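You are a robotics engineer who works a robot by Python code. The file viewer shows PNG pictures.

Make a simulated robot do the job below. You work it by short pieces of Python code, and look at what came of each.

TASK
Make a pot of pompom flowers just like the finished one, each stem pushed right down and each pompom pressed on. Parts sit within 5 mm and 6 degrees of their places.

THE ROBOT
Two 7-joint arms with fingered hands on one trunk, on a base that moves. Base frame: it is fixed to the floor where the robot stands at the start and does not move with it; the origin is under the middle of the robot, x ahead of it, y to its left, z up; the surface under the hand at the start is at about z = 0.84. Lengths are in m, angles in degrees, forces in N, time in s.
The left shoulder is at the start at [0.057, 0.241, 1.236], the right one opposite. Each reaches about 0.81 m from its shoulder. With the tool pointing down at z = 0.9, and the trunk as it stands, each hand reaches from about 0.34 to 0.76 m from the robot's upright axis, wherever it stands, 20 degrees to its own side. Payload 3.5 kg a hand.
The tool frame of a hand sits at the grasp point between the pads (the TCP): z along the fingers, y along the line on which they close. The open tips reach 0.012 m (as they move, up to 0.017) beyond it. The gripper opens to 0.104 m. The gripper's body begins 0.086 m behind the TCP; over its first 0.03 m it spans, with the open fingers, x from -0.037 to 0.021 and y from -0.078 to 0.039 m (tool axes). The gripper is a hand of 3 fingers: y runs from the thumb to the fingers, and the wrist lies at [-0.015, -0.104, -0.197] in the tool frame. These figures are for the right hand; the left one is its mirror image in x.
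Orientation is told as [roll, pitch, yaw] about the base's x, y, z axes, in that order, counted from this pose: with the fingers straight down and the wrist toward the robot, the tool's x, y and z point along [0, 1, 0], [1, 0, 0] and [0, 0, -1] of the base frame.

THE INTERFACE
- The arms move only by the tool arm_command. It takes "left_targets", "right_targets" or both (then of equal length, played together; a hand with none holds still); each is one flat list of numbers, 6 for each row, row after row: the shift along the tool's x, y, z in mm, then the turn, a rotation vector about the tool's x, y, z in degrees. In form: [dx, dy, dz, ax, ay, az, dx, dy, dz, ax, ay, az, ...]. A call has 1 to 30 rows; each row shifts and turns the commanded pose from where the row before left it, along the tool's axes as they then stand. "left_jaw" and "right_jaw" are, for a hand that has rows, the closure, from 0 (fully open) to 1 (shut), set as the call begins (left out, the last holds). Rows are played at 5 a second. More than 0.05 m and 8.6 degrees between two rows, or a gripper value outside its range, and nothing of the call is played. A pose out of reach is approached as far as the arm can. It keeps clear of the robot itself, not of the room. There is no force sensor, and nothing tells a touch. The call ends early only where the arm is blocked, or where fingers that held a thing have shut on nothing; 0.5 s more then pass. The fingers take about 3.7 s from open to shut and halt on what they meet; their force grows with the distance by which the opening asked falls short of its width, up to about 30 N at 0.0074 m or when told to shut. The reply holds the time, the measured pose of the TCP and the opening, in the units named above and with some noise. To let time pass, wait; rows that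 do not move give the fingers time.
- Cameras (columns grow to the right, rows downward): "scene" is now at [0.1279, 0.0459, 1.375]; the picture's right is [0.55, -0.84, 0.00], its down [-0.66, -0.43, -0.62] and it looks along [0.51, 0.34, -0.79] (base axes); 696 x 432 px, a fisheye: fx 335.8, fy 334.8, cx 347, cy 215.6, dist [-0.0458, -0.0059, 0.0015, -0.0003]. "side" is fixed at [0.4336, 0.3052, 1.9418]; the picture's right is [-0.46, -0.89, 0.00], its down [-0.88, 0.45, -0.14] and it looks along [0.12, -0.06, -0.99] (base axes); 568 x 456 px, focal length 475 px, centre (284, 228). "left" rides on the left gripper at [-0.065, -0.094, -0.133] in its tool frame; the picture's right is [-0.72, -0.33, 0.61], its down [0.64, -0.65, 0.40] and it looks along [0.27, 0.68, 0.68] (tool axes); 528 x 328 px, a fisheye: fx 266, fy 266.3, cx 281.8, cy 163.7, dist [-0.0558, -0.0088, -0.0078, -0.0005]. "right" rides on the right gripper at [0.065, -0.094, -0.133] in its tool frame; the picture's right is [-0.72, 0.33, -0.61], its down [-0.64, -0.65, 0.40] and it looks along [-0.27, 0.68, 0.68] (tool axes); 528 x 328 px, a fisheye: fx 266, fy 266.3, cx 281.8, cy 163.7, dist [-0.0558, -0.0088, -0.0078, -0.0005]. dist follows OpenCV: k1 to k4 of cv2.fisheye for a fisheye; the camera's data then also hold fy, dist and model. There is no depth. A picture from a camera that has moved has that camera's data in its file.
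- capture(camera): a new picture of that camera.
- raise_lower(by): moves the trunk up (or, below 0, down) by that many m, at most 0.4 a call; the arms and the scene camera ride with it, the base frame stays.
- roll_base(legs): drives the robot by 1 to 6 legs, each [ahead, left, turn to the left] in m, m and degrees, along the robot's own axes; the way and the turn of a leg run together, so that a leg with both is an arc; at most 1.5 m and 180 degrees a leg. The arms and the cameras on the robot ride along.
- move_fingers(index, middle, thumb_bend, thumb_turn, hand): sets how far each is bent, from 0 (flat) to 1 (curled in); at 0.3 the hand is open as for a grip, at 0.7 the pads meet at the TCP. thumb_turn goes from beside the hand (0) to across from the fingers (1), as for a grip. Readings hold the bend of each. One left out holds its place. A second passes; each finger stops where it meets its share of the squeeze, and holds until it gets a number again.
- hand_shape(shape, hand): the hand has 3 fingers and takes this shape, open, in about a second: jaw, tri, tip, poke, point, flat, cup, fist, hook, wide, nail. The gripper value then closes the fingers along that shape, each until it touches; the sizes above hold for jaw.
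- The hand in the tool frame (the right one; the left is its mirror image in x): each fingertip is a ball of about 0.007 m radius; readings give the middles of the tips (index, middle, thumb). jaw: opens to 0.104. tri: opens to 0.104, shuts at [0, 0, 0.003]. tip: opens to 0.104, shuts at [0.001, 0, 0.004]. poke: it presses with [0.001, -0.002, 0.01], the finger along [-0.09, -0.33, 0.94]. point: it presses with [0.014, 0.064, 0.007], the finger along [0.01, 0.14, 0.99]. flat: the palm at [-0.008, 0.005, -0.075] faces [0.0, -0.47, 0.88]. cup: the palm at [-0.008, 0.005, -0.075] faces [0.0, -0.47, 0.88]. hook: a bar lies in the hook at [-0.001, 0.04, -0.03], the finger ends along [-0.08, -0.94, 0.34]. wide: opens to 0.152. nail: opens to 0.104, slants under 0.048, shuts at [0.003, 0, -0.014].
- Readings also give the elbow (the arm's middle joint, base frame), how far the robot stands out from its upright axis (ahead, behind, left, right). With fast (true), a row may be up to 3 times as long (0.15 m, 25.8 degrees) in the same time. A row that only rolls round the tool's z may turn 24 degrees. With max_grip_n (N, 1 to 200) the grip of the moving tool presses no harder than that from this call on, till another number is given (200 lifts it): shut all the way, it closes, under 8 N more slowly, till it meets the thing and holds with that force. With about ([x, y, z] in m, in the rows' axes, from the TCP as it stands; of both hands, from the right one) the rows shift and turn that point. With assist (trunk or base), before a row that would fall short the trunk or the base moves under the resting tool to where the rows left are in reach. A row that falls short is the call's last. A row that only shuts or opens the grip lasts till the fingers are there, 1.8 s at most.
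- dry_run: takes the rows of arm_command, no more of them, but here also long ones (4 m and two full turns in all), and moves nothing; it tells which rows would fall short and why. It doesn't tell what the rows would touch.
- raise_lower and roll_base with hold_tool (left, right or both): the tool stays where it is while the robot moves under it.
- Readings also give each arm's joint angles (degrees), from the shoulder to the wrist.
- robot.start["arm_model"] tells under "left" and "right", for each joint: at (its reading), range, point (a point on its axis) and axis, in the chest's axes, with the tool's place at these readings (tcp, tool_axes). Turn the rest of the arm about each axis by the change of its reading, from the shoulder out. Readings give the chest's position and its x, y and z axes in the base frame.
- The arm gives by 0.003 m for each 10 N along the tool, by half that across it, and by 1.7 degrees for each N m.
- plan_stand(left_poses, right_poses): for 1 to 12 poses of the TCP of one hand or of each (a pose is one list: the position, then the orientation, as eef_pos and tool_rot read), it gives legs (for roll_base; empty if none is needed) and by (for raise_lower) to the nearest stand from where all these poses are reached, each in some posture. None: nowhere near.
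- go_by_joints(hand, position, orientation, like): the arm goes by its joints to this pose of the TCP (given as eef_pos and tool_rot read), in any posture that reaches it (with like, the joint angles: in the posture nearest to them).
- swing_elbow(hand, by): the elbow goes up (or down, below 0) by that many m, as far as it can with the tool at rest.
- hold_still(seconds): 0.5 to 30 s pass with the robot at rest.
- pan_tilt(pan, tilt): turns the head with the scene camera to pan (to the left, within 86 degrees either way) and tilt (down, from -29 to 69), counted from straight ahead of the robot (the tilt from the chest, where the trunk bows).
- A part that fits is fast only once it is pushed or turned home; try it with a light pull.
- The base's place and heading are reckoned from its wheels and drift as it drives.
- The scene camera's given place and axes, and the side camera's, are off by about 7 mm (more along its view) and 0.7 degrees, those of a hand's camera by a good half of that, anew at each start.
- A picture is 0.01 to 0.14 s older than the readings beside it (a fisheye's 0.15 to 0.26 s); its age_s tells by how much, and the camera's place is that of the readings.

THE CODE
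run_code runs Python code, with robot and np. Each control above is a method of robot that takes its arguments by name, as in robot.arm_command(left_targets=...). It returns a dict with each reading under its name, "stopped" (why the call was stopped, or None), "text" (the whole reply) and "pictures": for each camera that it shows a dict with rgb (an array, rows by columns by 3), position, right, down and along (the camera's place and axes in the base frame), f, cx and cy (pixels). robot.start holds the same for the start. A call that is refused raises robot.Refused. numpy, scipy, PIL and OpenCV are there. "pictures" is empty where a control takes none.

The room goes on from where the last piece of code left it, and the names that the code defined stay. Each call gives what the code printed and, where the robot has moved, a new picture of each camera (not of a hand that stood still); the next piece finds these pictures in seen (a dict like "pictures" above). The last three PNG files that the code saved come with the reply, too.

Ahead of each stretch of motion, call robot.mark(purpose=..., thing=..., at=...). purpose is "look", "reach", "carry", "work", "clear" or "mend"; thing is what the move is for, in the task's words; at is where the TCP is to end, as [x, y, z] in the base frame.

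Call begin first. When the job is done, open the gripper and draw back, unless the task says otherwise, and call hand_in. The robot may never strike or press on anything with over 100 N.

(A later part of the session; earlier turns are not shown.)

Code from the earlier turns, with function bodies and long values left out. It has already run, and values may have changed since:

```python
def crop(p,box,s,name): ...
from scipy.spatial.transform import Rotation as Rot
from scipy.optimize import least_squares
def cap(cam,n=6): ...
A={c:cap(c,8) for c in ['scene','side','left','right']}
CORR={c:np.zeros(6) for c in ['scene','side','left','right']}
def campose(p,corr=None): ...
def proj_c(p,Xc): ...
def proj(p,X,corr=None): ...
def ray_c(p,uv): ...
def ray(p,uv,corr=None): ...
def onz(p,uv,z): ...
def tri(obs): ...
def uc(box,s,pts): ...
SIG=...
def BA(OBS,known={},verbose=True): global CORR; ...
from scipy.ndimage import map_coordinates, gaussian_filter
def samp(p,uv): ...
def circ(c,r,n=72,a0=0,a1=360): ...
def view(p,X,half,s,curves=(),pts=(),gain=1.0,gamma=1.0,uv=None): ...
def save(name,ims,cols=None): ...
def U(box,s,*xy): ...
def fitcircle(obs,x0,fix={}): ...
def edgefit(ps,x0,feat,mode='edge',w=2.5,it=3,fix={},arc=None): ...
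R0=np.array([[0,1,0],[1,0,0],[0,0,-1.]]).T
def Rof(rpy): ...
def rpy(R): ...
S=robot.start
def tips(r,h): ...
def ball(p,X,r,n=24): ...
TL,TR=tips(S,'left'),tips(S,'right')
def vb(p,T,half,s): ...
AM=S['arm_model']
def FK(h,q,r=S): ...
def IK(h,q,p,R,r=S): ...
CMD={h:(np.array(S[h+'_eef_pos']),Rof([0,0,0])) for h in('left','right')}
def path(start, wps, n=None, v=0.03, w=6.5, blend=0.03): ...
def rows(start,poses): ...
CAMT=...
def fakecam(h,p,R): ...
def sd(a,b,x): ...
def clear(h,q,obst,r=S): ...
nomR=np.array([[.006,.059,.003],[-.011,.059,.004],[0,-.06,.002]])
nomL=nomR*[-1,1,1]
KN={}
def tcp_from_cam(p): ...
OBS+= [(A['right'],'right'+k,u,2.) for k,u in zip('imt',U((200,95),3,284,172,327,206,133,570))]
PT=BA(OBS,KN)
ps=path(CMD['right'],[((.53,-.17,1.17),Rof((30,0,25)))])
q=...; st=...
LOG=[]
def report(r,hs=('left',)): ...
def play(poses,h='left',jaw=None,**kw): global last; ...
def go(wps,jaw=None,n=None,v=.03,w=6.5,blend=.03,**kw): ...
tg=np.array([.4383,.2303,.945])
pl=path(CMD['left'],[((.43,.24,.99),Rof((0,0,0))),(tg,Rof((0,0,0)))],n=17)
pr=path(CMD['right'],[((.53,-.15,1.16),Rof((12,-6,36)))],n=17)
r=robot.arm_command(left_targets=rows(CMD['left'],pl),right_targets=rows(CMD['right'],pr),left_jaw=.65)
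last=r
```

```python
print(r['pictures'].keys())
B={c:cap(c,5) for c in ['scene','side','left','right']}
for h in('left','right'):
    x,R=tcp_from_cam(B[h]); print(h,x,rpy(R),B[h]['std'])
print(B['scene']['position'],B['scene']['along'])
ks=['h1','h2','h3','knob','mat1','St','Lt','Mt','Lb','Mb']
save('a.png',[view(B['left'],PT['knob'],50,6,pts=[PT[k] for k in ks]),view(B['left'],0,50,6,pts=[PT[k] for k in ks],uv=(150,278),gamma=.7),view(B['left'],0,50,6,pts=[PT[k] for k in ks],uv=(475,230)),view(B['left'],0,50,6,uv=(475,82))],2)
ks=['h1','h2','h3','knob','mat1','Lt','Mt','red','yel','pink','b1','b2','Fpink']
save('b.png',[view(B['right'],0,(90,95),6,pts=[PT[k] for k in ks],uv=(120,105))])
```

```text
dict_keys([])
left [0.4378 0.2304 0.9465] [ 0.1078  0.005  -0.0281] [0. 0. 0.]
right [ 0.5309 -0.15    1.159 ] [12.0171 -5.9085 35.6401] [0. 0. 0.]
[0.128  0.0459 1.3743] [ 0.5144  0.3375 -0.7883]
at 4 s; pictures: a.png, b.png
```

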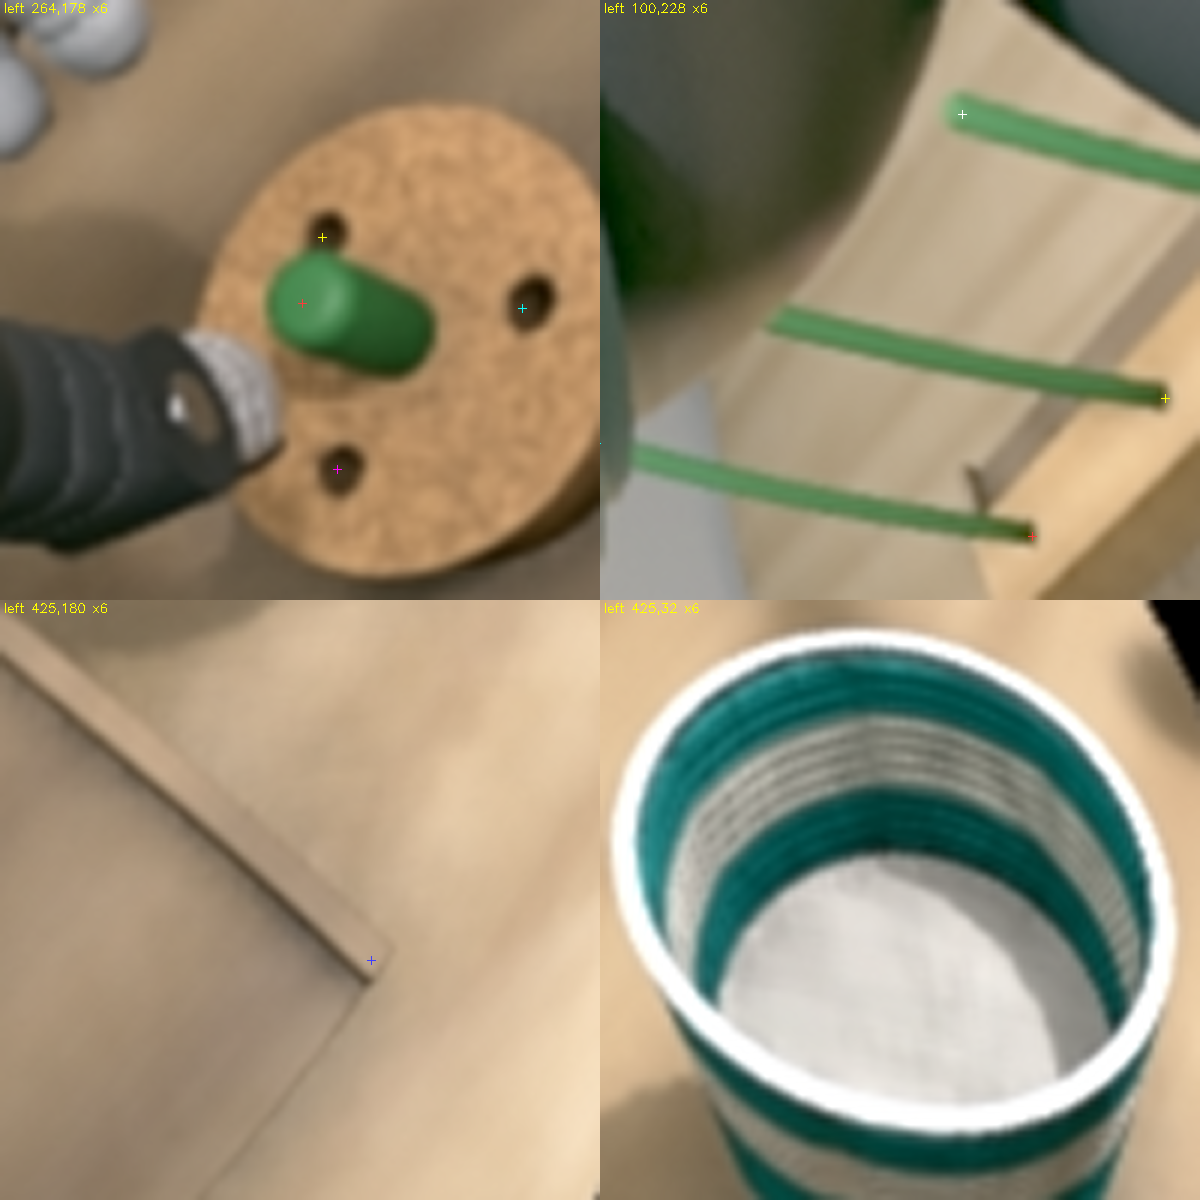

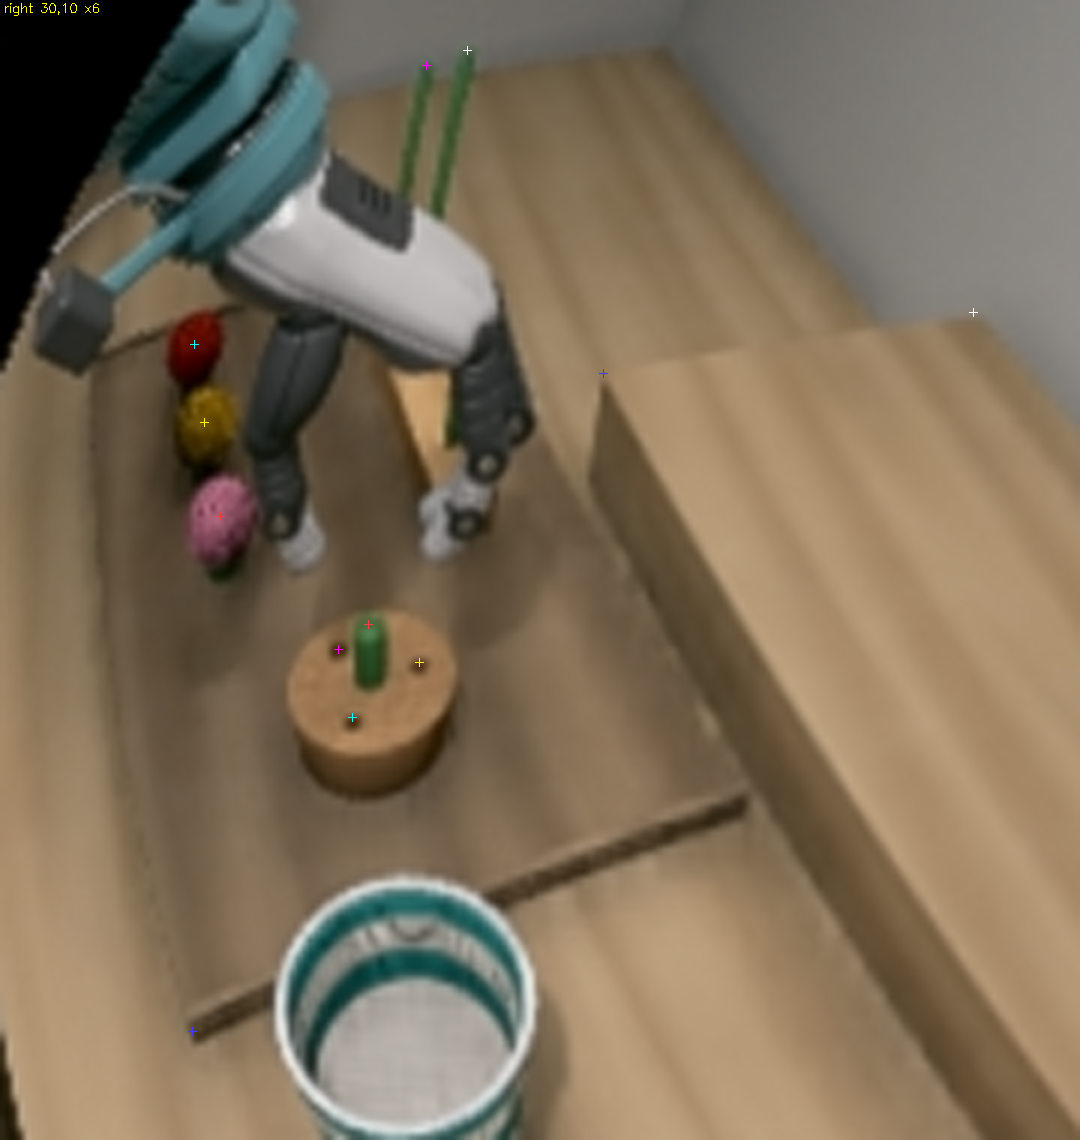

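```python
def campose(p,corr=None):
    co=corr or CORR; c=co[p['cam']]
    R=np.c_[p['right'],p['down'],p['along']]
    if p.get('id') in co: c=c+co[p['id']]
    return p['position']+R@c[:3], R@Rot.from_rotvec(c[3:]).as_matrix()
def BA(OBS,known={},verbose=True,show=None):
    global CORR
    from collections import Counter
    cnt=Counter(o[1] for o in OBS); names=[k for k in cnt if cnt[k]>=2 and k not in known]
    X0=[tri([(o[0],o[2]) for o in OBS if o[1]==k]) for k in names]
    use=[o for o in OBS if o[1] in names or o[1] in known]
    for o in use:
        i=o[0].get('id')
        if i and i not in CORR: CORR[i]=np.zeros(6); SIG[i]=[.0005]*3+[np.radians(.07)]*3
    cams=list(CORR); nc=6*len(cams); G={}
    for o in use: G.setdefault(id(o[0]),[]).append(o)
    def un(x):
        pts=dict(zip(names,x[nc:].reshape(-1,3))); pts.update(known)
        return {c:x[6*i:6*i+6] for i,c in enumerate(cams)},pts
    def f(x):
        co,pts=un(x)
        return np.concatenate([((proj(g[0][0],np.array([pts[o[1]] for o in g]),co)-np.array([o[2] for o in g]))/np.array([o[3] for o in g])[:,None]).ravel() for g in G.values()]+[co[c]/SIG[c] for c in cams])
    s=least_squares(f,np.concatenate([CORR[c] for c in cams]+X0),loss='soft_l1',f_scale=2,x_scale=1e-3)
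    CORR,pts=un(s.x)
    if verbose:
        for c in cams: print(c,(CORR[c][:3]*1000).round(1),np.degrees(CORR[c][3:]).round(2))
        for k in (show or pts): print(k,pts[k],[ (p.get('id',p['cam']),round(float(np.linalg.norm(proj(p,pts[k])-uv)),2)) for p,kk,uv,s_ in use if kk==k])
    return pts
def setpose(p,x,R):
    h=p['cam']; p['position']=x+R@CAMT[h][0]; p['right'],p['down'],p['along']=(R@CAMT[h][1]).T; p['tcp']=(x,R)
def best_tcp(h,r,p,wc=1.):
    x1,R1=tcp_from_cam(p); x2,R2=np.array(r[h+'_eef_pos']),Rof(r[h+'_tool_rot']); x3,R3=FK(h,r[h+'_joint angles'],r)[:2]
    w=np.array([1,1,1,wc]); w=w/w.sum()
    return w@np.array([x1,x2,x3,CMD[h][0]]), Rot.from_matrix([R1,R2,R3,CMD[h][1]]).mean(w).as_matrix()
def samepose(p,q):
    for k in('position','right','down','along','id'):
        if k in q: p[k]=q[k]
for h in('left','right'):
    setpose(B[h],*best_tcp(h,last,B[h])); A[h]['id']='A'+h; B[h]['id']='B'+h
samepose(B['scene'],A['scene'])
def look(name,n=4,cams=('scene','left','right'),wc=1.):
    D={c:cap(c,n) for c in cams}
    if 'scene' in D: samepose(D['scene'],A['scene'])
    if 'right' in D: samepose(D['right'],B['right'])
    if 'left' in D:
        print('cam tcp',tcp_from_cam(D['left'])[0],end=' ')
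        setpose(D['left'],*best_tcp('left',last,D['left'],wc)); D['left']['id']=name+'left'; print('best',D['left']['tcp'][0],rpy(D['left']['tcp'][1]).round(2))
    return D
OBS=[o for o in OBS if o[1] not in('mat1',)]
OBS+=[(B['left'],k,u,.5) for k,u in zip(['h1','h2','h3','knob'],U((264,178),6,341,471,531,303,325,237,309,300))]
OBS+=[(B['left'],k,u,.8) for k,u in zip(['St','Lb','Mb'],U((100,228),6,358,111,561,395,429,532))]
OBS+=[(B['right'],k,u,.5) for k,u in zip(['h1','h2','h3','knob','red','yel','pink','Mt','Lt','b1'],U((30,10),6,337,651,352,721,420,665,369,625,195,348,206,425,221,520,427,68,468,54,604,376))]
x,R=B['left']['tcp']; tl=np.array([[-.006,.0255,.004],[.011,.0255,.004],[0,-.0264,.003]])
for i,k in enumerate('imt'): KN['Bl'+k]=x+R@tl[i]
PT=BA(OBS,KN,show=['h1','h2','h3','knob','St','Sb','Lt','Lb','Mt','Mb','red','yel','pink','Fknob','Fhp','Fhr','Fred','Fpink'])
cams=[A['scene'],A['side'],A['left'],A['right'],B['left'],B['right']]
rim,e=edgefit(cams,[.431,.062,.929,.039],lambda c:c[...,2]+c[...,1]*.3,'ridge'); print('rim',rim,e)
rimo,e=edgefit(cams,[.431,.062,.929,.041],lambda c:c[...,2]); print('rim outer',rimo,e)
rimi,e=edgefit(cams,[.431,.062,.929,.037],lambda c:-c[...,0],arc=(90,270)); print('rim inner',rimi,e)
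disc,e=edgefit(cams,[.4383,.2323,.878,.035],lambda c:c[...,0]-.5*c[...,2]); print('disc',disc,e)
T=np.array([KN['Bl'+k] for k in 'imt'])
save('a.png',[vb(B['left'],T,60,5),vb(B['right'],T,30,10),vb(B['scene'],T,30,10),view(B['left'],rim[:3],60,5,[circ(rim[:3],rim[3])])],2)
```

```text
scene [  2.4   5.6 -19.7] [-0.62  0.32 -0.  ]
side [-5.7 -2.8 -3.2] [-0.05 -0.21 -0.02]
left [ 2.7  2.2 -1.2] [ 0.02  0.22 -0.23]
right [-1.8  2.8 -7.9] [-0.23  0.11  0.35]
Aleft [ 0.2 -0.1 -0.1] [0.02 0.01 0.01]
Aright [-0.2  0.1 -0.2] [-0.01 -0.03 -0.01]
Bleft [-0.1  0.1  0. ] [-0.02 -0.   -0.02]
Bright [ 0.1 -0.   0.1] [0.   0.03 0.02]
h1 [0.4255 0.2481 0.8783] [('scene', 0.27), ('side', 0.07), ('Aleft', 0.23), ('Aright', 0.04), ('Bleft', 0.13), ('Bright', 0.16)]
h2 [0.4295 0.2119 0.8787] [('scene', 0.47), ('side', 0.33), ('Aleft', 0.07), ('Aright', 0.15), ('Bleft', 0.21), ('Bright', 0.17)]
h3 [0.459  0.2337 0.8786] [('scene', 0.12), ('side', 0.16), ('Aleft', 0.21), ('Aright', 0.23), ('Bleft', 0.21), ('Bright', 0.13)]
knob [0.438  0.2314 0.9034] [('scene', 0.23), ('side', 0.19), ('Aleft', 0.45), ('Aright', 0.3), ('Bleft', 0.16), ('Bright', 0.25)]
St [0.4825 0.3626 0.9625] [('scene', 0.24), ('side', 0.32), ('Aleft', 0.27), ('Aright', 0.34), ('Bleft', 0.18)]
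Sb [0.4829 0.3625 0.878 ] [('scene', 0.35), ('Aleft', 0.21), ('Aright', 0.15)]
Lt [0.4689 0.4314 1.0312] [('scene', 0.34), ('side', 0.32), ('Aleft', 0.2), ('Aright', 0.45), ('Bright', 0.07)]
Lb [0.4689 0.4311 0.8788] [('scene', 0.18), ('side', 0.16), ('Aleft', 0.21), ('Aright', 0.27), ('Bleft', 0.46)]
Mt [0.4548 0.4997 0.9963] [('scene', 0.15), ('side', 0.0), ('Aright', 0.12), ('Bright', 0.09)]
Mb [0.4542 0.4988 0.8801] [('scene', 0.42), ('side', 0.16), ('Aleft', 0.17), ('Aright', 0.39), ('Bleft', 0.52)]
red [0.343  0.4773 0.8746] [('scene', 0.14), ('Aleft', 0.2), ('Aright', 0.13), ('Bright', 0.14)]
yel [0.3569 0.4083 0.8762] [('scene', 0.23), ('side', 0.05), ('Aleft', 0.12), ('Aright', 0.15), ('Bright', 0.08)]
pink [0.3706 0.3397 0.8759] [('scene', 0.35), ('side', 0.13), ('Aleft', 0.22), ('Aright', 0.15), ('Bright', 0.11)]
Fknob [ 0.3928 -0.176   0.9459] [('scene', 0.22), ('side', 0.07), ('Aright', 0.19)]
Fhp [ 0.407  -0.1607  0.9204] [('scene', 0.14), ('side', 0.02), ('Aright', 0.16)]
Fhr [ 0.3728 -0.1734  0.9212] [('scene', 0.17), ('side', 0.15), ('Aright', 0.08)]
Fred [ 0.3721 -0.1723  1.0941] [('scene', 0.09), ('side', 0.09), ('Aright', 0.04)]
Fpink [ 0.4067 -0.1597  1.0581] [('scene', 0.29), ('side', 0.17), ('Aright', 0.15)]
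rim [0.4305 0.0607 0.9295 0.0392] 0.7420024829747867
rim outer [0.4304 0.0607 0.9293 0.0412] 0.8110135636552611
rim inner [0.4305 0.0607 0.9292 0.037 ] 0.5672620416573868
disc [0.4383 0.2312 0.8781 0.0352] 0.4569875576917937
at 4 s; pictures: a.png
```

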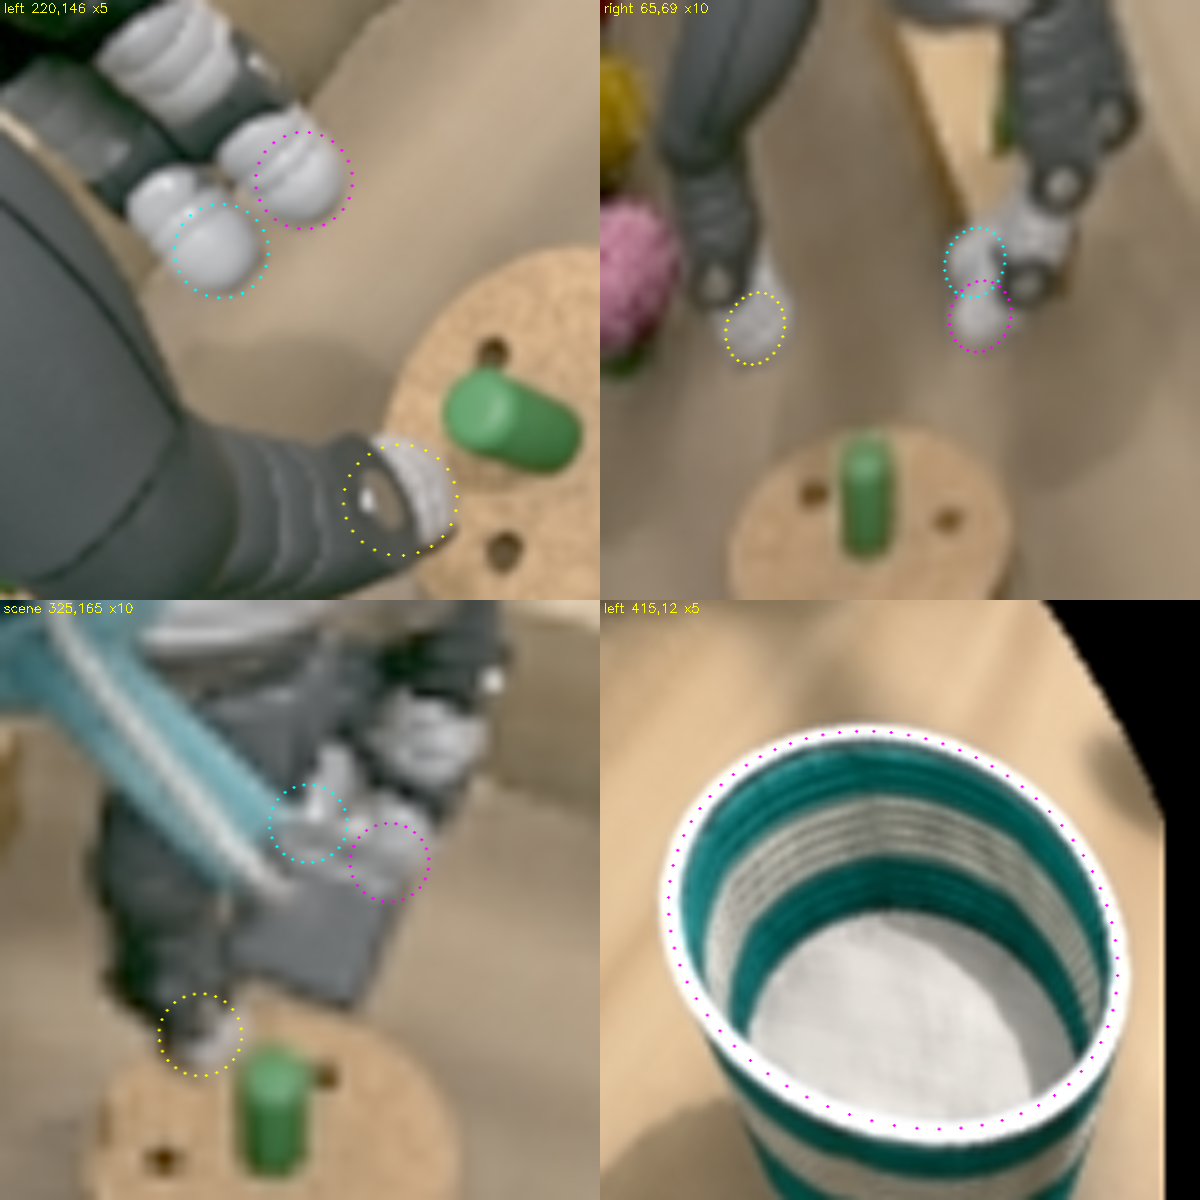

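```python
Rz=lambda y:Rof((0,0,y))
robot.mark(purpose='reach',thing='cork disc for the pot',at=[.4372,.2293,.895])
go([((.4372,.2293,.895),Rz(0))],jaw=.74,n=5)
play([CMD['left']],jaw=1,max_grip_n=20)
C=look('C')
T=tips(last,'left')
hs=[PT[k] for k in('h1','h2','h3','knob')]
save('a.png',[view(C['left'],PT['knob'],60,5,pts=hs,gamma=.8),view(C['right'],PT['knob'],30,10,pts=hs,gamma=.8)],2)
```

```text
t 5.3 stopped None base [-0.0007, 0.0023, -0.1] chest [0.0377, -0.0002, 1.2388]
left cmd [0.4372 0.2293 0.895 ] [0. 0. 0.] | read [0.4381, 0.2303, 0.8956] [0.0, 0.0, 0.0] | fk [0.4379 0.2291 0.8965] [-0.04  0.02 -0.05]
   open 0.025 bend [0.59, 0.6, 0.61, 1.0] tips [[-0.0062, 0.0212, 0.0038], [0.0113, 0.0199, 0.0032], [0.0004, -0.022, 0.0038]] q [-66.3, 134.6, 34.8, 127.0, 25.3, -54.0, 112.4] elbow [0.2789, 0.4458, 1.2813]
t 6.9 stopped None base [-0.0007, 0.0023, -0.1] chest [0.0371, -0.0001, 1.239]
left cmd [0.4372 0.2293 0.895 ] [0. 0. 0.] | read [0.4378, 0.2304, 0.8961] [0.0, 0.0, 0.0] | fk [0.4374 0.2296 0.8968] [0.02 0.03 0.07]
   open 0.0043 bend [0.71, 0.65, 0.69, 1.0] tips [[-0.0058, 0.0038, 0.0017], [0.0114, 0.0133, 0.0051], [-0.001, -0.0075, 0.0018]] q [-66.3, 134.6, 34.8, 127.0, 25.4, -54.1, 112.4] elbow [0.2789, 0.4458, 1.2813]
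cam tcp [0.4368 0.2301 0.8964] best [0.4373 0.2298 0.8961] [ 0.03 -0.    0.01]
at 7 s; pictures: scene, left, side, a.png
```

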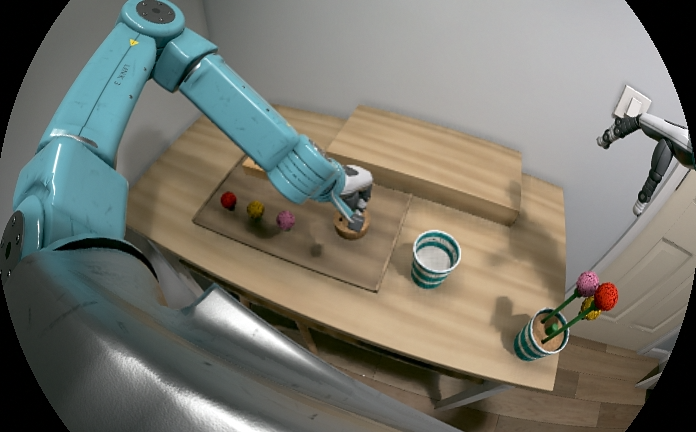

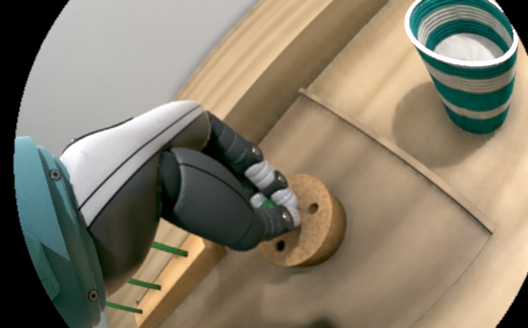

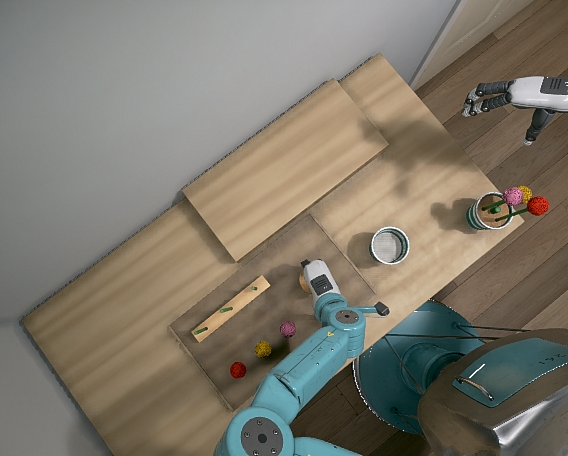

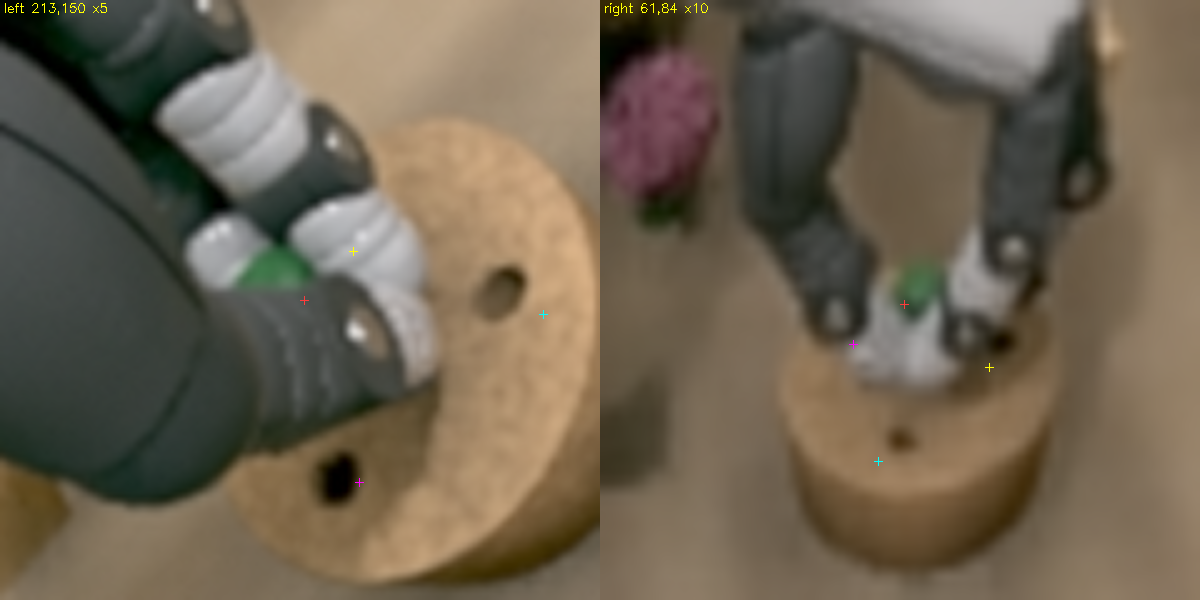

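```python
def darkblob(p,uv,rad,bright=False):
    im=p['img'][...,0]; u=np.array(uv,float)
    for _ in range(4):
        g=np.arange(-rad*1.5,rad*1.5+.01,.25); X,Y=np.meshgrid(g,g); rr=np.hypot(X,Y)
        v=map_coordinates(im,[Y+u[1],X+u[0]],order=1)
        bg=np.median(v[(rr>rad*1.15)&(rr<rad*1.5)]); lo=np.percentile(v[rr<rad*.6],60)
        w=np.clip((bg-v)/(bg-lo)*2-.6,0,1)*(rr<rad*1.2); u=u+[(w*X).sum()/w.sum(),(w*Y).sum()/w.sum()]
    return u
h2=tri([(C['left'],U((213,150),5,499,293)[0]),(C['right'],U((61,84),10,301,439)[0])]); print('h2',h2)
print('h1',onz(C['left'],U((213,150),5,338,477)[0],.8784),'h2',onz(C['left'],U((213,150),5,499,293)[0],.8784),'h3',onz(C['right'],U((61,84),10,400,341)[0],.8784))
d2,e=edgefit([C['left'],C['right']],[.440,.236,.878,.035],lambda c:c[...,0]-.5*c[...,2],arc=(-70,90),w=4); print(d2,e)
x,R=C['left']['tcp']; print('knob in tool',R.T@(d2[:3]-x))
T=x+np.array(last['left_fingertips'])@R.T
cv=lambda p:[circ(d2[:3],d2[3]),circ(d2[:3]+[0,0,.025],.0065,20),circ(d2[:3]-[0,0,.03],.032)]+[ball(p,t,.007) for t in T]
save('a.png',[view(C['left'],PT['knob'],60,6,cv(C['left']),gamma=.8),view(C['right'],PT['knob'],30,12,cv(C['right']),gamma=.8)],2)
print(last['text'])
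```

```text
h2 [0.4355 0.2154 0.8804]
h1 [0.4284 0.251  0.8784] h2 [0.4369 0.2162 0.8784] h3 [0.4625 0.2415 0.8784]
[0.4422 0.2356 0.8783 0.0349] 0.37999039884178415
knob in tool [0.0057 0.0048 0.0177]
clock: 6.9
left_eef_pos: [0.4378, 0.2304, 0.8961]
left_tool_rot: [0.0, 0.0, 0.0]
left_opening: 0.0043
left_shape: jaw
left_bend: [0.71, 0.65, 0.69, 1.0]
left_fingertips: [[-0.0058, 0.0038, 0.0017], [0.0114, 0.0133, 0.0051], [-0.001, -0.0075, 0.0018]]
left_joint angles: [-66.3, 134.6, 34.8, 127.0, 25.4, -54.1, 112.4]
left_elbow: [0.2789, 0.4458, 1.2813]
right_eef_pos: [0.5296, -0.1493, 1.1598]
right_tool_rot: [12.0, -6.0, 35.8]
right_opening: 0.1037
right_shape: jaw
right_bend: [0.3, 0.3, 0.3, 0.97]
right_fingertips: [[0.0059, 0.0572, 0.004], [-0.0112, 0.0591, 0.0045], [0.0003, -0.0591, 0.0021]]
right_joint angles: [96.7, 49.6, -71.7, 99.6, -87.1, 64.2, -161.5]
right_elbow: [0.2713, -0.4511, 1.2475]
left joints allow a turn about the tool's z of: [110.0, -20.0]
trunk travel left (down, up): [-0.332, 0.422]
robot x, y, heading: [-0.0007, 0.0023, -0.1]
stands out: [0.604, 0.24, 0.518, 0.525]
chest position: [0.0371, -0.0001, 1.239]
chest axes: [[0.9947, 0.0, -0.1031], [0.0, 1.0, 0.0], [0.1031, 0.0, 0.9947]]
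head pan, tilt: [33.3, 52.0]
at 7 s; pictures: a.png
```

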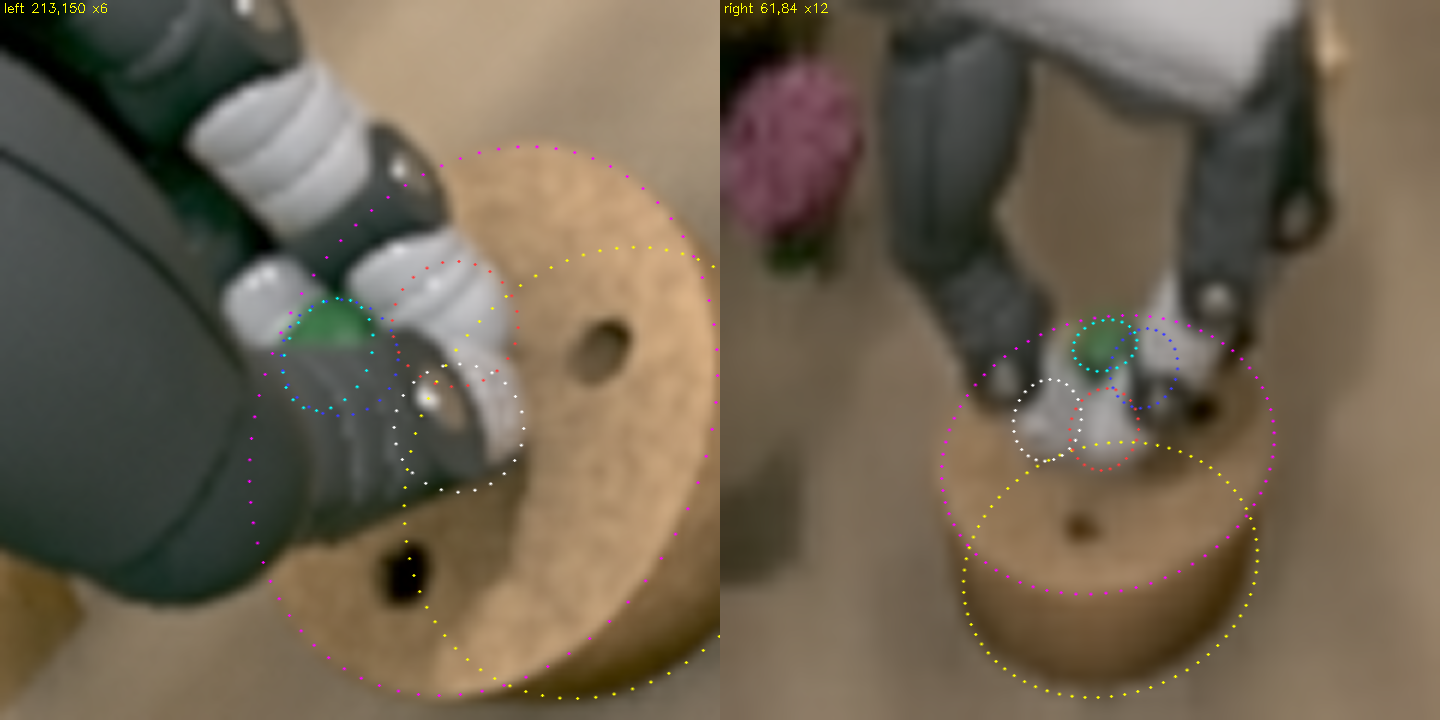

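```python
off=np.array([.0057,.0048,.0177])
Rc=Rz(-84); at=np.array([rim[0],rim[1],.918])-Rc@off
robot.mark(purpose='carry',thing='cork disc into the pot',at=[float(a) for a in at])
go([((.4372,.2293,.915),Rz(0))],n=4)
D=look('D',3)
x,R=D['left']['tcp']; c=x+R@off
d3,e=edgefit([D['left'],D['right']],list(c)+[.035],lambda c:c[...,0]-.5*c[...,2],arc=(-70,90),w=4); print(d3,e,R.T@(d3[:3]-x))
cv=lambda p:[circ(c,.035),circ(c+[0,0,.025],.0065,20),circ(c-[0,0,.028],.0315)]
save('a.png',[view(D['left'],c+[0,0,.02],60,6,cv(0),gamma=.8),view(D['right'],c,30,12,cv(0),gamma=.8)],2)
```

```text
t 8.0 stopped None base [-0.0007, 0.0023, -0.1] chest [0.0372, -0.0001, 1.2389]
left cmd [0.4372 0.2293 0.915 ] [0. 0. 0.] | read [0.4361, 0.2295, 0.9158] [0.0, 0.0, -0.1] | fk [0.4372 0.2292 0.9168] [-0.08  0.03 -0.03]
   open 0.0052 bend [0.72, 0.65, 0.69, 1.0] tips [[-0.0047, 0.0025, 0.0025], [0.0112, 0.0131, 0.0035], [0.0004, -0.0067, 0.0017]] q [-62.2, 133.7, 34.5, 129.1, 28.9, -54.0, 110.3] elbow [0.2707, 0.4456, 1.2971]
cam tcp [0.4359 0.2306 0.9156] best [0.4366 0.2297 0.9158] [-0.   -0.   -0.04]
[0.4422 0.2372 0.8961 0.0353] 0.8246308962206148 [0.0075 0.0056 0.0197]
at 8 s; pictures: scene, left, side, a.png
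```

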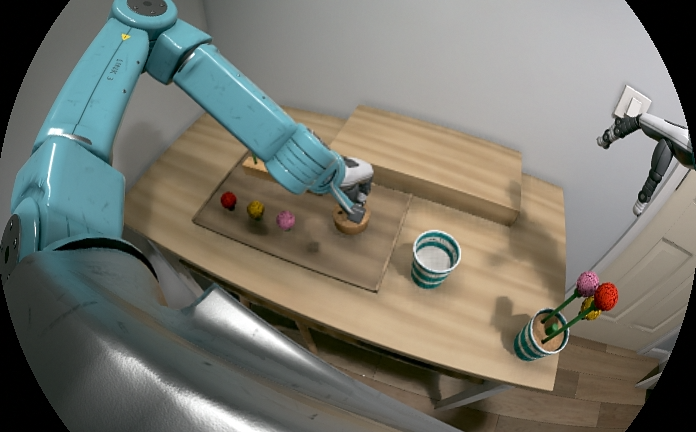

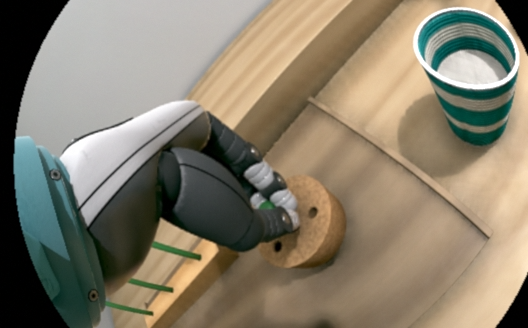

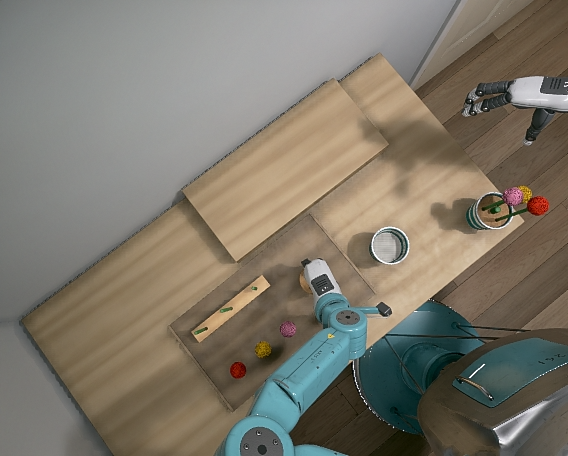

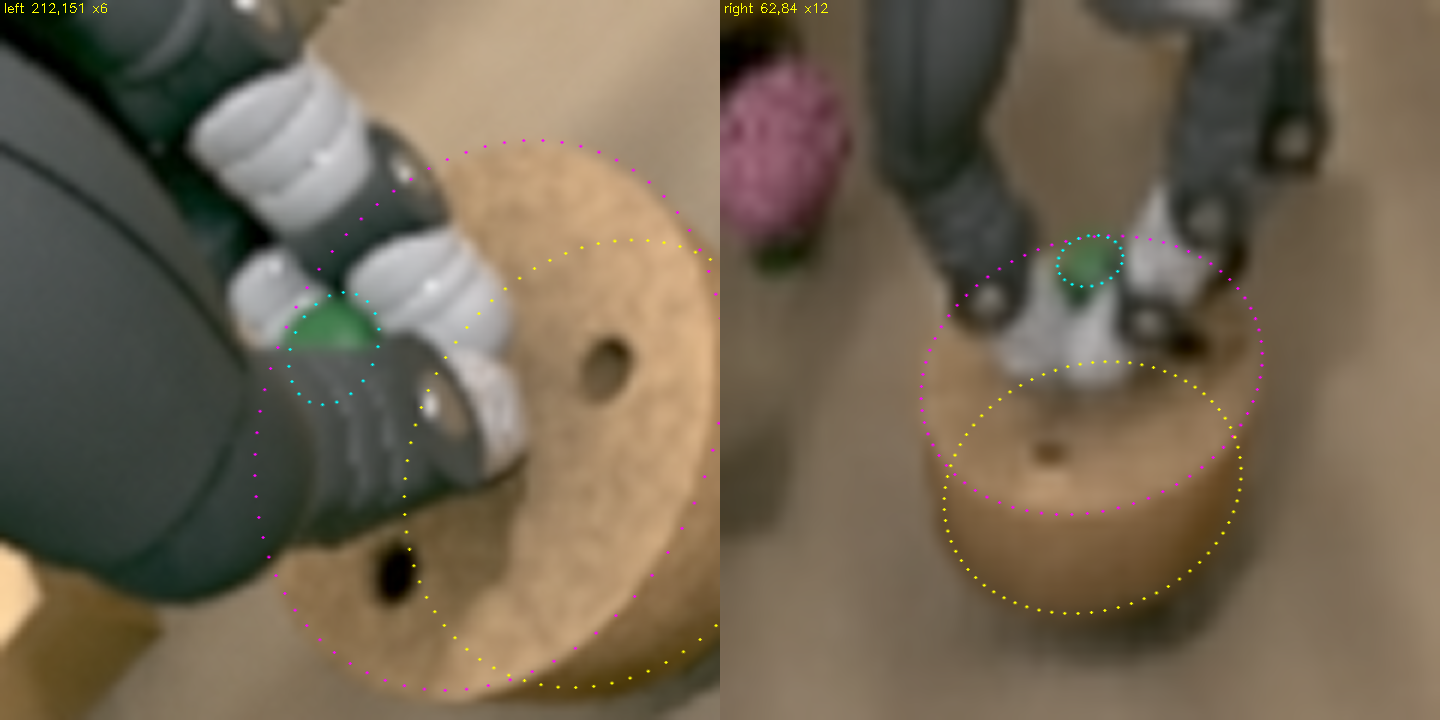

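```python
last=robot.hold_still(seconds=1.5); report(last)
E=look('E',3)
for n,Q in (('C',C),('D',D),('E',E)):
    print(n,darkblob(Q['left'],(312.7,210.5),5.5),darkblob(Q['left'],(279,246),5.))
save('a.png',[view(Q['left'],0,45,5,gamma=.8,uv=(280,215)) for Q in (C,D,E)],3)
```

```text
t 9.5 stopped None base [-0.0007, 0.0023, -0.1] chest [0.0373, -0.0001, 1.2389]
left cmd [0.4372 0.2293 0.915 ] [0. 0. 0.] | read [0.4362, 0.2297, 0.9156] [0.0, 0.0, 0.0] | fk [0.4372 0.2292 0.9168] [-0.08  0.03 -0.03]
   open 0.0052 bend [0.72, 0.64, 0.69, 1.0] tips [[-0.0047, 0.0025, 0.0025], [0.0105, 0.0143, 0.0048], [0.0004, -0.0067, 0.0017]] q [-62.2, 133.7, 34.5, 129.1, 28.9, -54.0, 110.3] elbow [0.2707, 0.4456, 1.2971]
cam tcp [0.436  0.2308 0.9154] best [0.4367 0.2298 0.9157] [ 0.    0.01 -0.01]
C [312.4574 208.061 ] [280.2141 245.203 ]
D [312.1448 212.0469] [277.5432 245.871 ]
E [311.9889 212.6778] [277.5785 245.6396]
at 10 s; pictures: scene, side, a.png
```

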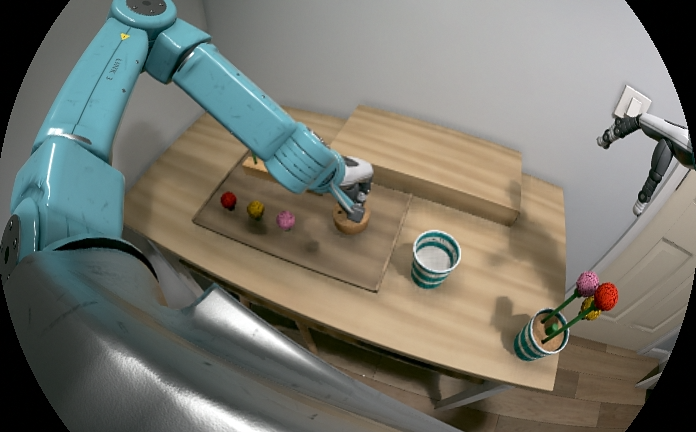

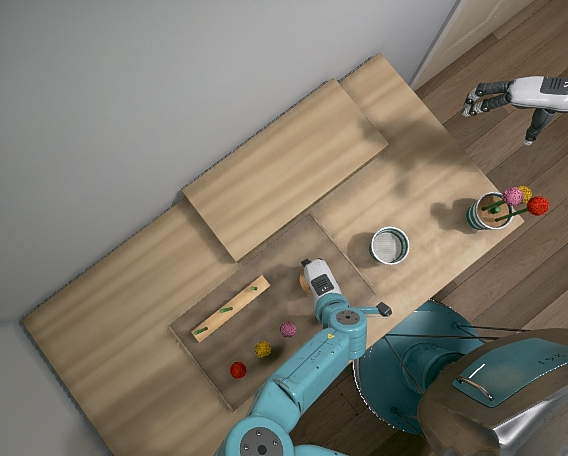

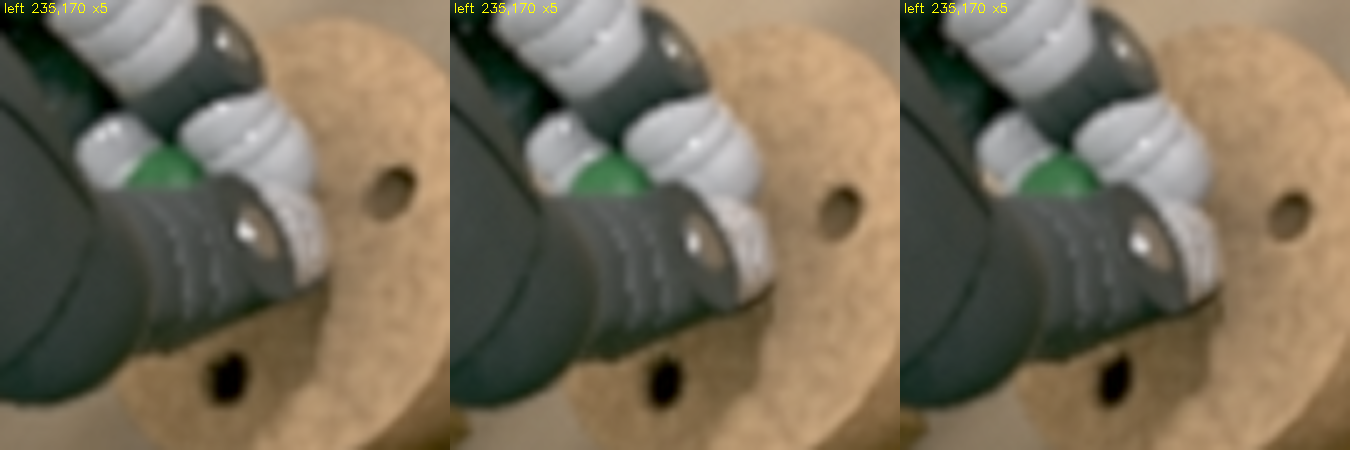

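```python
def edgepts(p,P,Pout,feat,w=3,thr=0):
    u=proj(p,P); ut=np.gradient(u,axis=0); uo=proj(p,Pout)-u
    n=np.c_[ut[:,1],-ut[:,0]]; n/=np.linalg.norm(n,axis=1)[:,None]; n*=np.sign((n*uo).sum(1))[:,None]
    t=np.linspace(-w,w,61); v=feat(samp(p,u[:,None]+t[None,:,None]*n[:,None]))
    g=gaussian_filter(-np.gradient(v,axis=1),(0,3))/(t[1]-t[0]); k=g.argmax(1); ok=(k>1)&(k<59)&(g.max(1)>thr)
    return (u+t[k][:,None]*n)[ok]
HR=.021
def discmodel(x):
    R=Rot.from_rotvec([x[3],x[4],0]).as_matrix()
    H=x[:3]+circ([0,0,0],HR,3,np.degrees(x[5]),np.degrees(x[5])+360)@R.T
    return R,H
def fitdisc(x0,holes,edges,knobs=()):
    def f(x):
        R,H=discmodel(x); n=R[:,2]; out=[(proj(p,H[i])-u)/.3 for p,i,u in holes]+[(proj(p,x[:3]+.025*n)-u)/.5 for p,u in knobs]
        for p,uv in edges:
            o,d=ray(p,uv); P=o+d*(((x[:3]-o)@n)/(d@n))[:,None]; out.append((np.linalg.norm(P-x[:3],axis=1)-.035)/.001)
        return np.concatenate(out)
    s=least_squares(f,x0,loss='soft_l1',x_scale=[1e-3]*3+[.02]*3); return s.x,np.sqrt(np.mean(s.fun**2))
def disccurves(x):
    R,H=discmodel(x); T=lambda P:x[:3]+P@R.T
    return [T(circ([0,0,0],.035)),T(circ([0,0,.025],.0065,20)),T(circ([0,0,-.028],.0315)),np.vstack([h+circ([0,0,0],.0035,10)@R.T for h in H])]
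cork=lambda c:c[...,0]-.5*c[...,2]
def discedges(p,x,arc,w=3):
    R,H=discmodel(x); o=campose(p)[0]; az=np.degrees(np.arctan2(o[1]-x[1],o[0]-x[0])); Q=circ([0,0,0],.035,40,az+arc[0],az+arc[1])@R.T
    return p,edgepts(p,x[:3]+Q,x[:3]+1.01*Q,cork,w)
x0=np.r_[d3[:3],0,0,np.radians(10)]
hl=[(E['left'],2,darkblob(E['left'],(312,212.6),5.5)),(E['left'],1,darkblob(E['left'],(277.6,245.6),5)),(D['right'],2,U((62,84),12,331,451)[0]),(D['right'],0,U((62,84),12,469,344)[0])]
xd,e=fitdisc(x0,hl,[discedges(E['left'],x0,(-80,130)),discedges(E['right'],x0,(-60,80),2)],[(D['right'],U((62,84),12,370,262)[0])]); print(xd[:3],np.degrees(xd[3:]),e)
x,R=E['left']['tcp']; off=R.T@(xd[:3]-x); print(off)
save('a.png',[view(E['left'],xd[:3],60,5,disccurves(xd),gamma=.8),view(E['right'],xd[:3],30,10,disccurves(xd),gamma=.8)],2)
yaw=-69.6-np.degrees(xd[5]); Rd=discmodel(xd)[0]
Rc=Rot.from_euler('z',yaw,degrees=True).as_matrix()@Rot.from_rotvec(-.7*np.r_[xd[3:5],0]).as_matrix()@R
hov=np.array([rim[0],rim[1],.970])-Rc@off; print(hov,rpy(Rc))
ps=path(CMD['left'],[((.437,.215,.995),Rz(-8)),(hov+[0,0,.012],Rc),(hov,Rc)],blend=.04)
d=robot.dry_run(left_targets=rows(CMD['left'],ps)); print(len(ps),d['text'])
if 'every row is in reach' in d['text'] and np.degrees(np.hypot(*xd[3:5]))<8:
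    play(ps); F=look('F')
```

```text
[0.441  0.2364 0.8978] [-1.5226  1.7404  6.4361] 0.5637917072707005
[0.0066 0.0043 0.0179]
[0.4226 0.0636 0.9877] [  1.0705  -1.2115 -76.055 ]
21 every row is in reach
left fingertips at the last pose, as now bent (base frame): [[0.419, 0.06, 0.986], [0.437, 0.053, 0.984], [0.422, 0.071, 0.986]]
t 14.2 stopped None base [-0.0007, 0.0023, -0.1] chest [0.0358, -0.0002, 1.2373]
left cmd [0.4226 0.0636 0.9877] [  1.07  -1.21 -76.06] | read [0.4236, 0.0634, 0.9881] [1.1, -1.2, -75.9] | fk [0.4224 0.0635 0.9877] [  1.09  -1.41 -75.85]
   open 0.005 bend [0.72, 0.66, 0.69, 1.0] tips [[-0.0051, 0.0018, 0.0013], [0.0135, 0.0115, 0.0038], [-0.0004, -0.008, 0.0005]] q [-60.0, 146.3, 49.3, 114.8, 104.5, -19.9, -9.5] elbow [0.3044, 0.3905, 1.3239]
cam tcp [0.4219 0.0639 0.9879] best [0.4226 0.0636 0.9878] [  1.11  -1.31 -75.94]
at 14 s; pictures: scene, left, side, a.png
```

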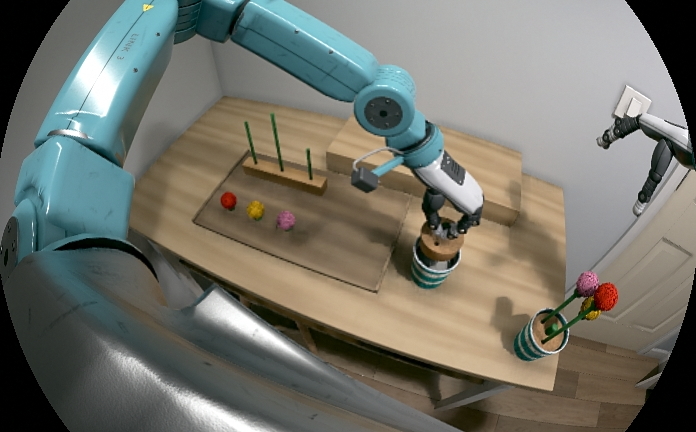

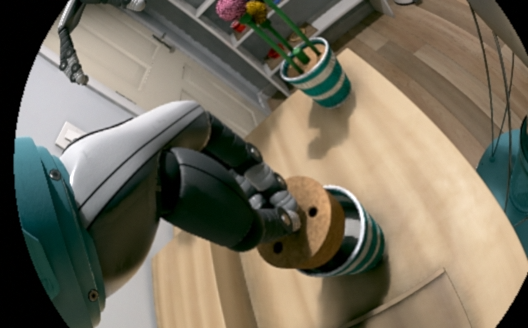

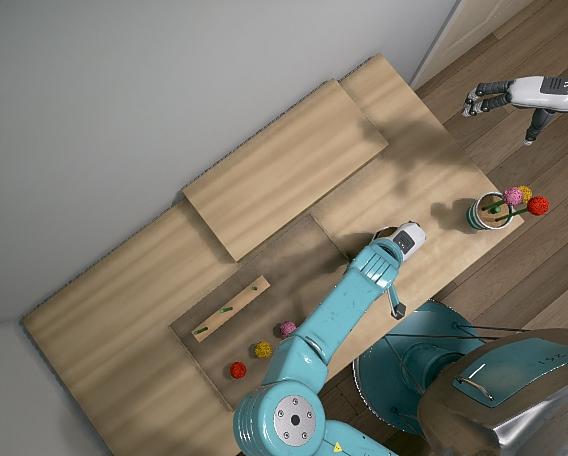

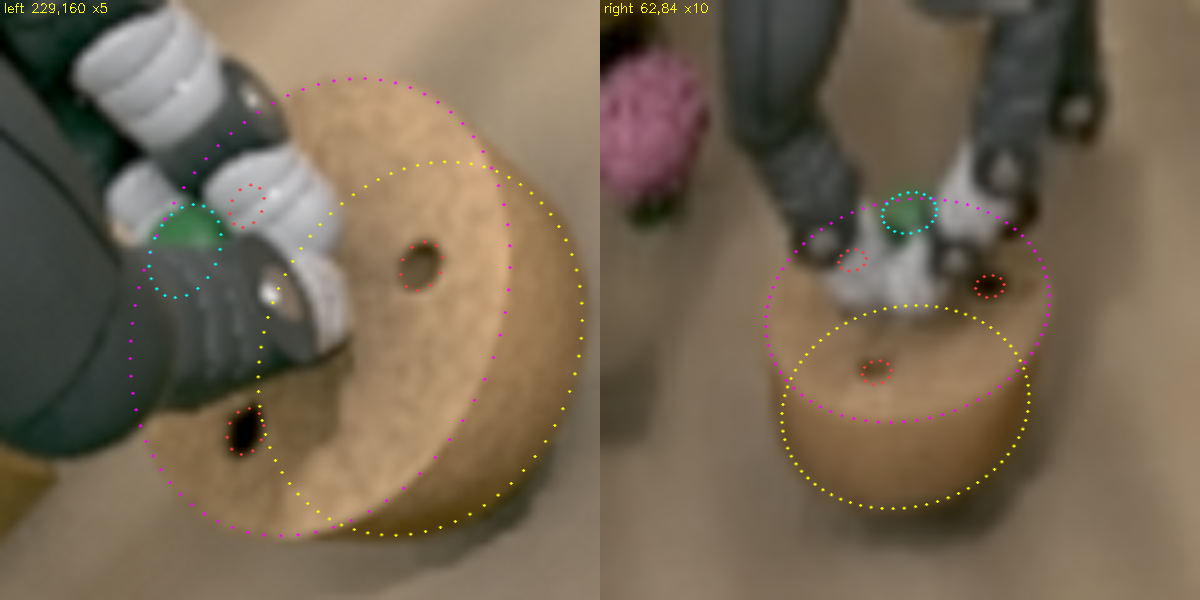

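```python
x,R=F['left']['tcp']; x0=np.r_[x+R@off,0,0,np.radians(50.4)]
cv=disccurves(x0)+[circ(rim[:3],rim[3])]
save('a.png',[view(F['left'],x0[:3]-[0,0,.02],75,4,cv,gamma=.8),view(F['right'],x0[:3]-[0,0,.02],37,8,cv,gamma=.8),view(F['scene'],x0[:3]-[0,0,.02],37,8,cv,gamma=.8),view(F['left'],0,60,5,pts=[PT[k] for k in('Fknob','Fhp','Fhr','Fpink')],gamma=.7,uv=(275,55))],2)
```

```text
at 14 s; pictures: a.png
```

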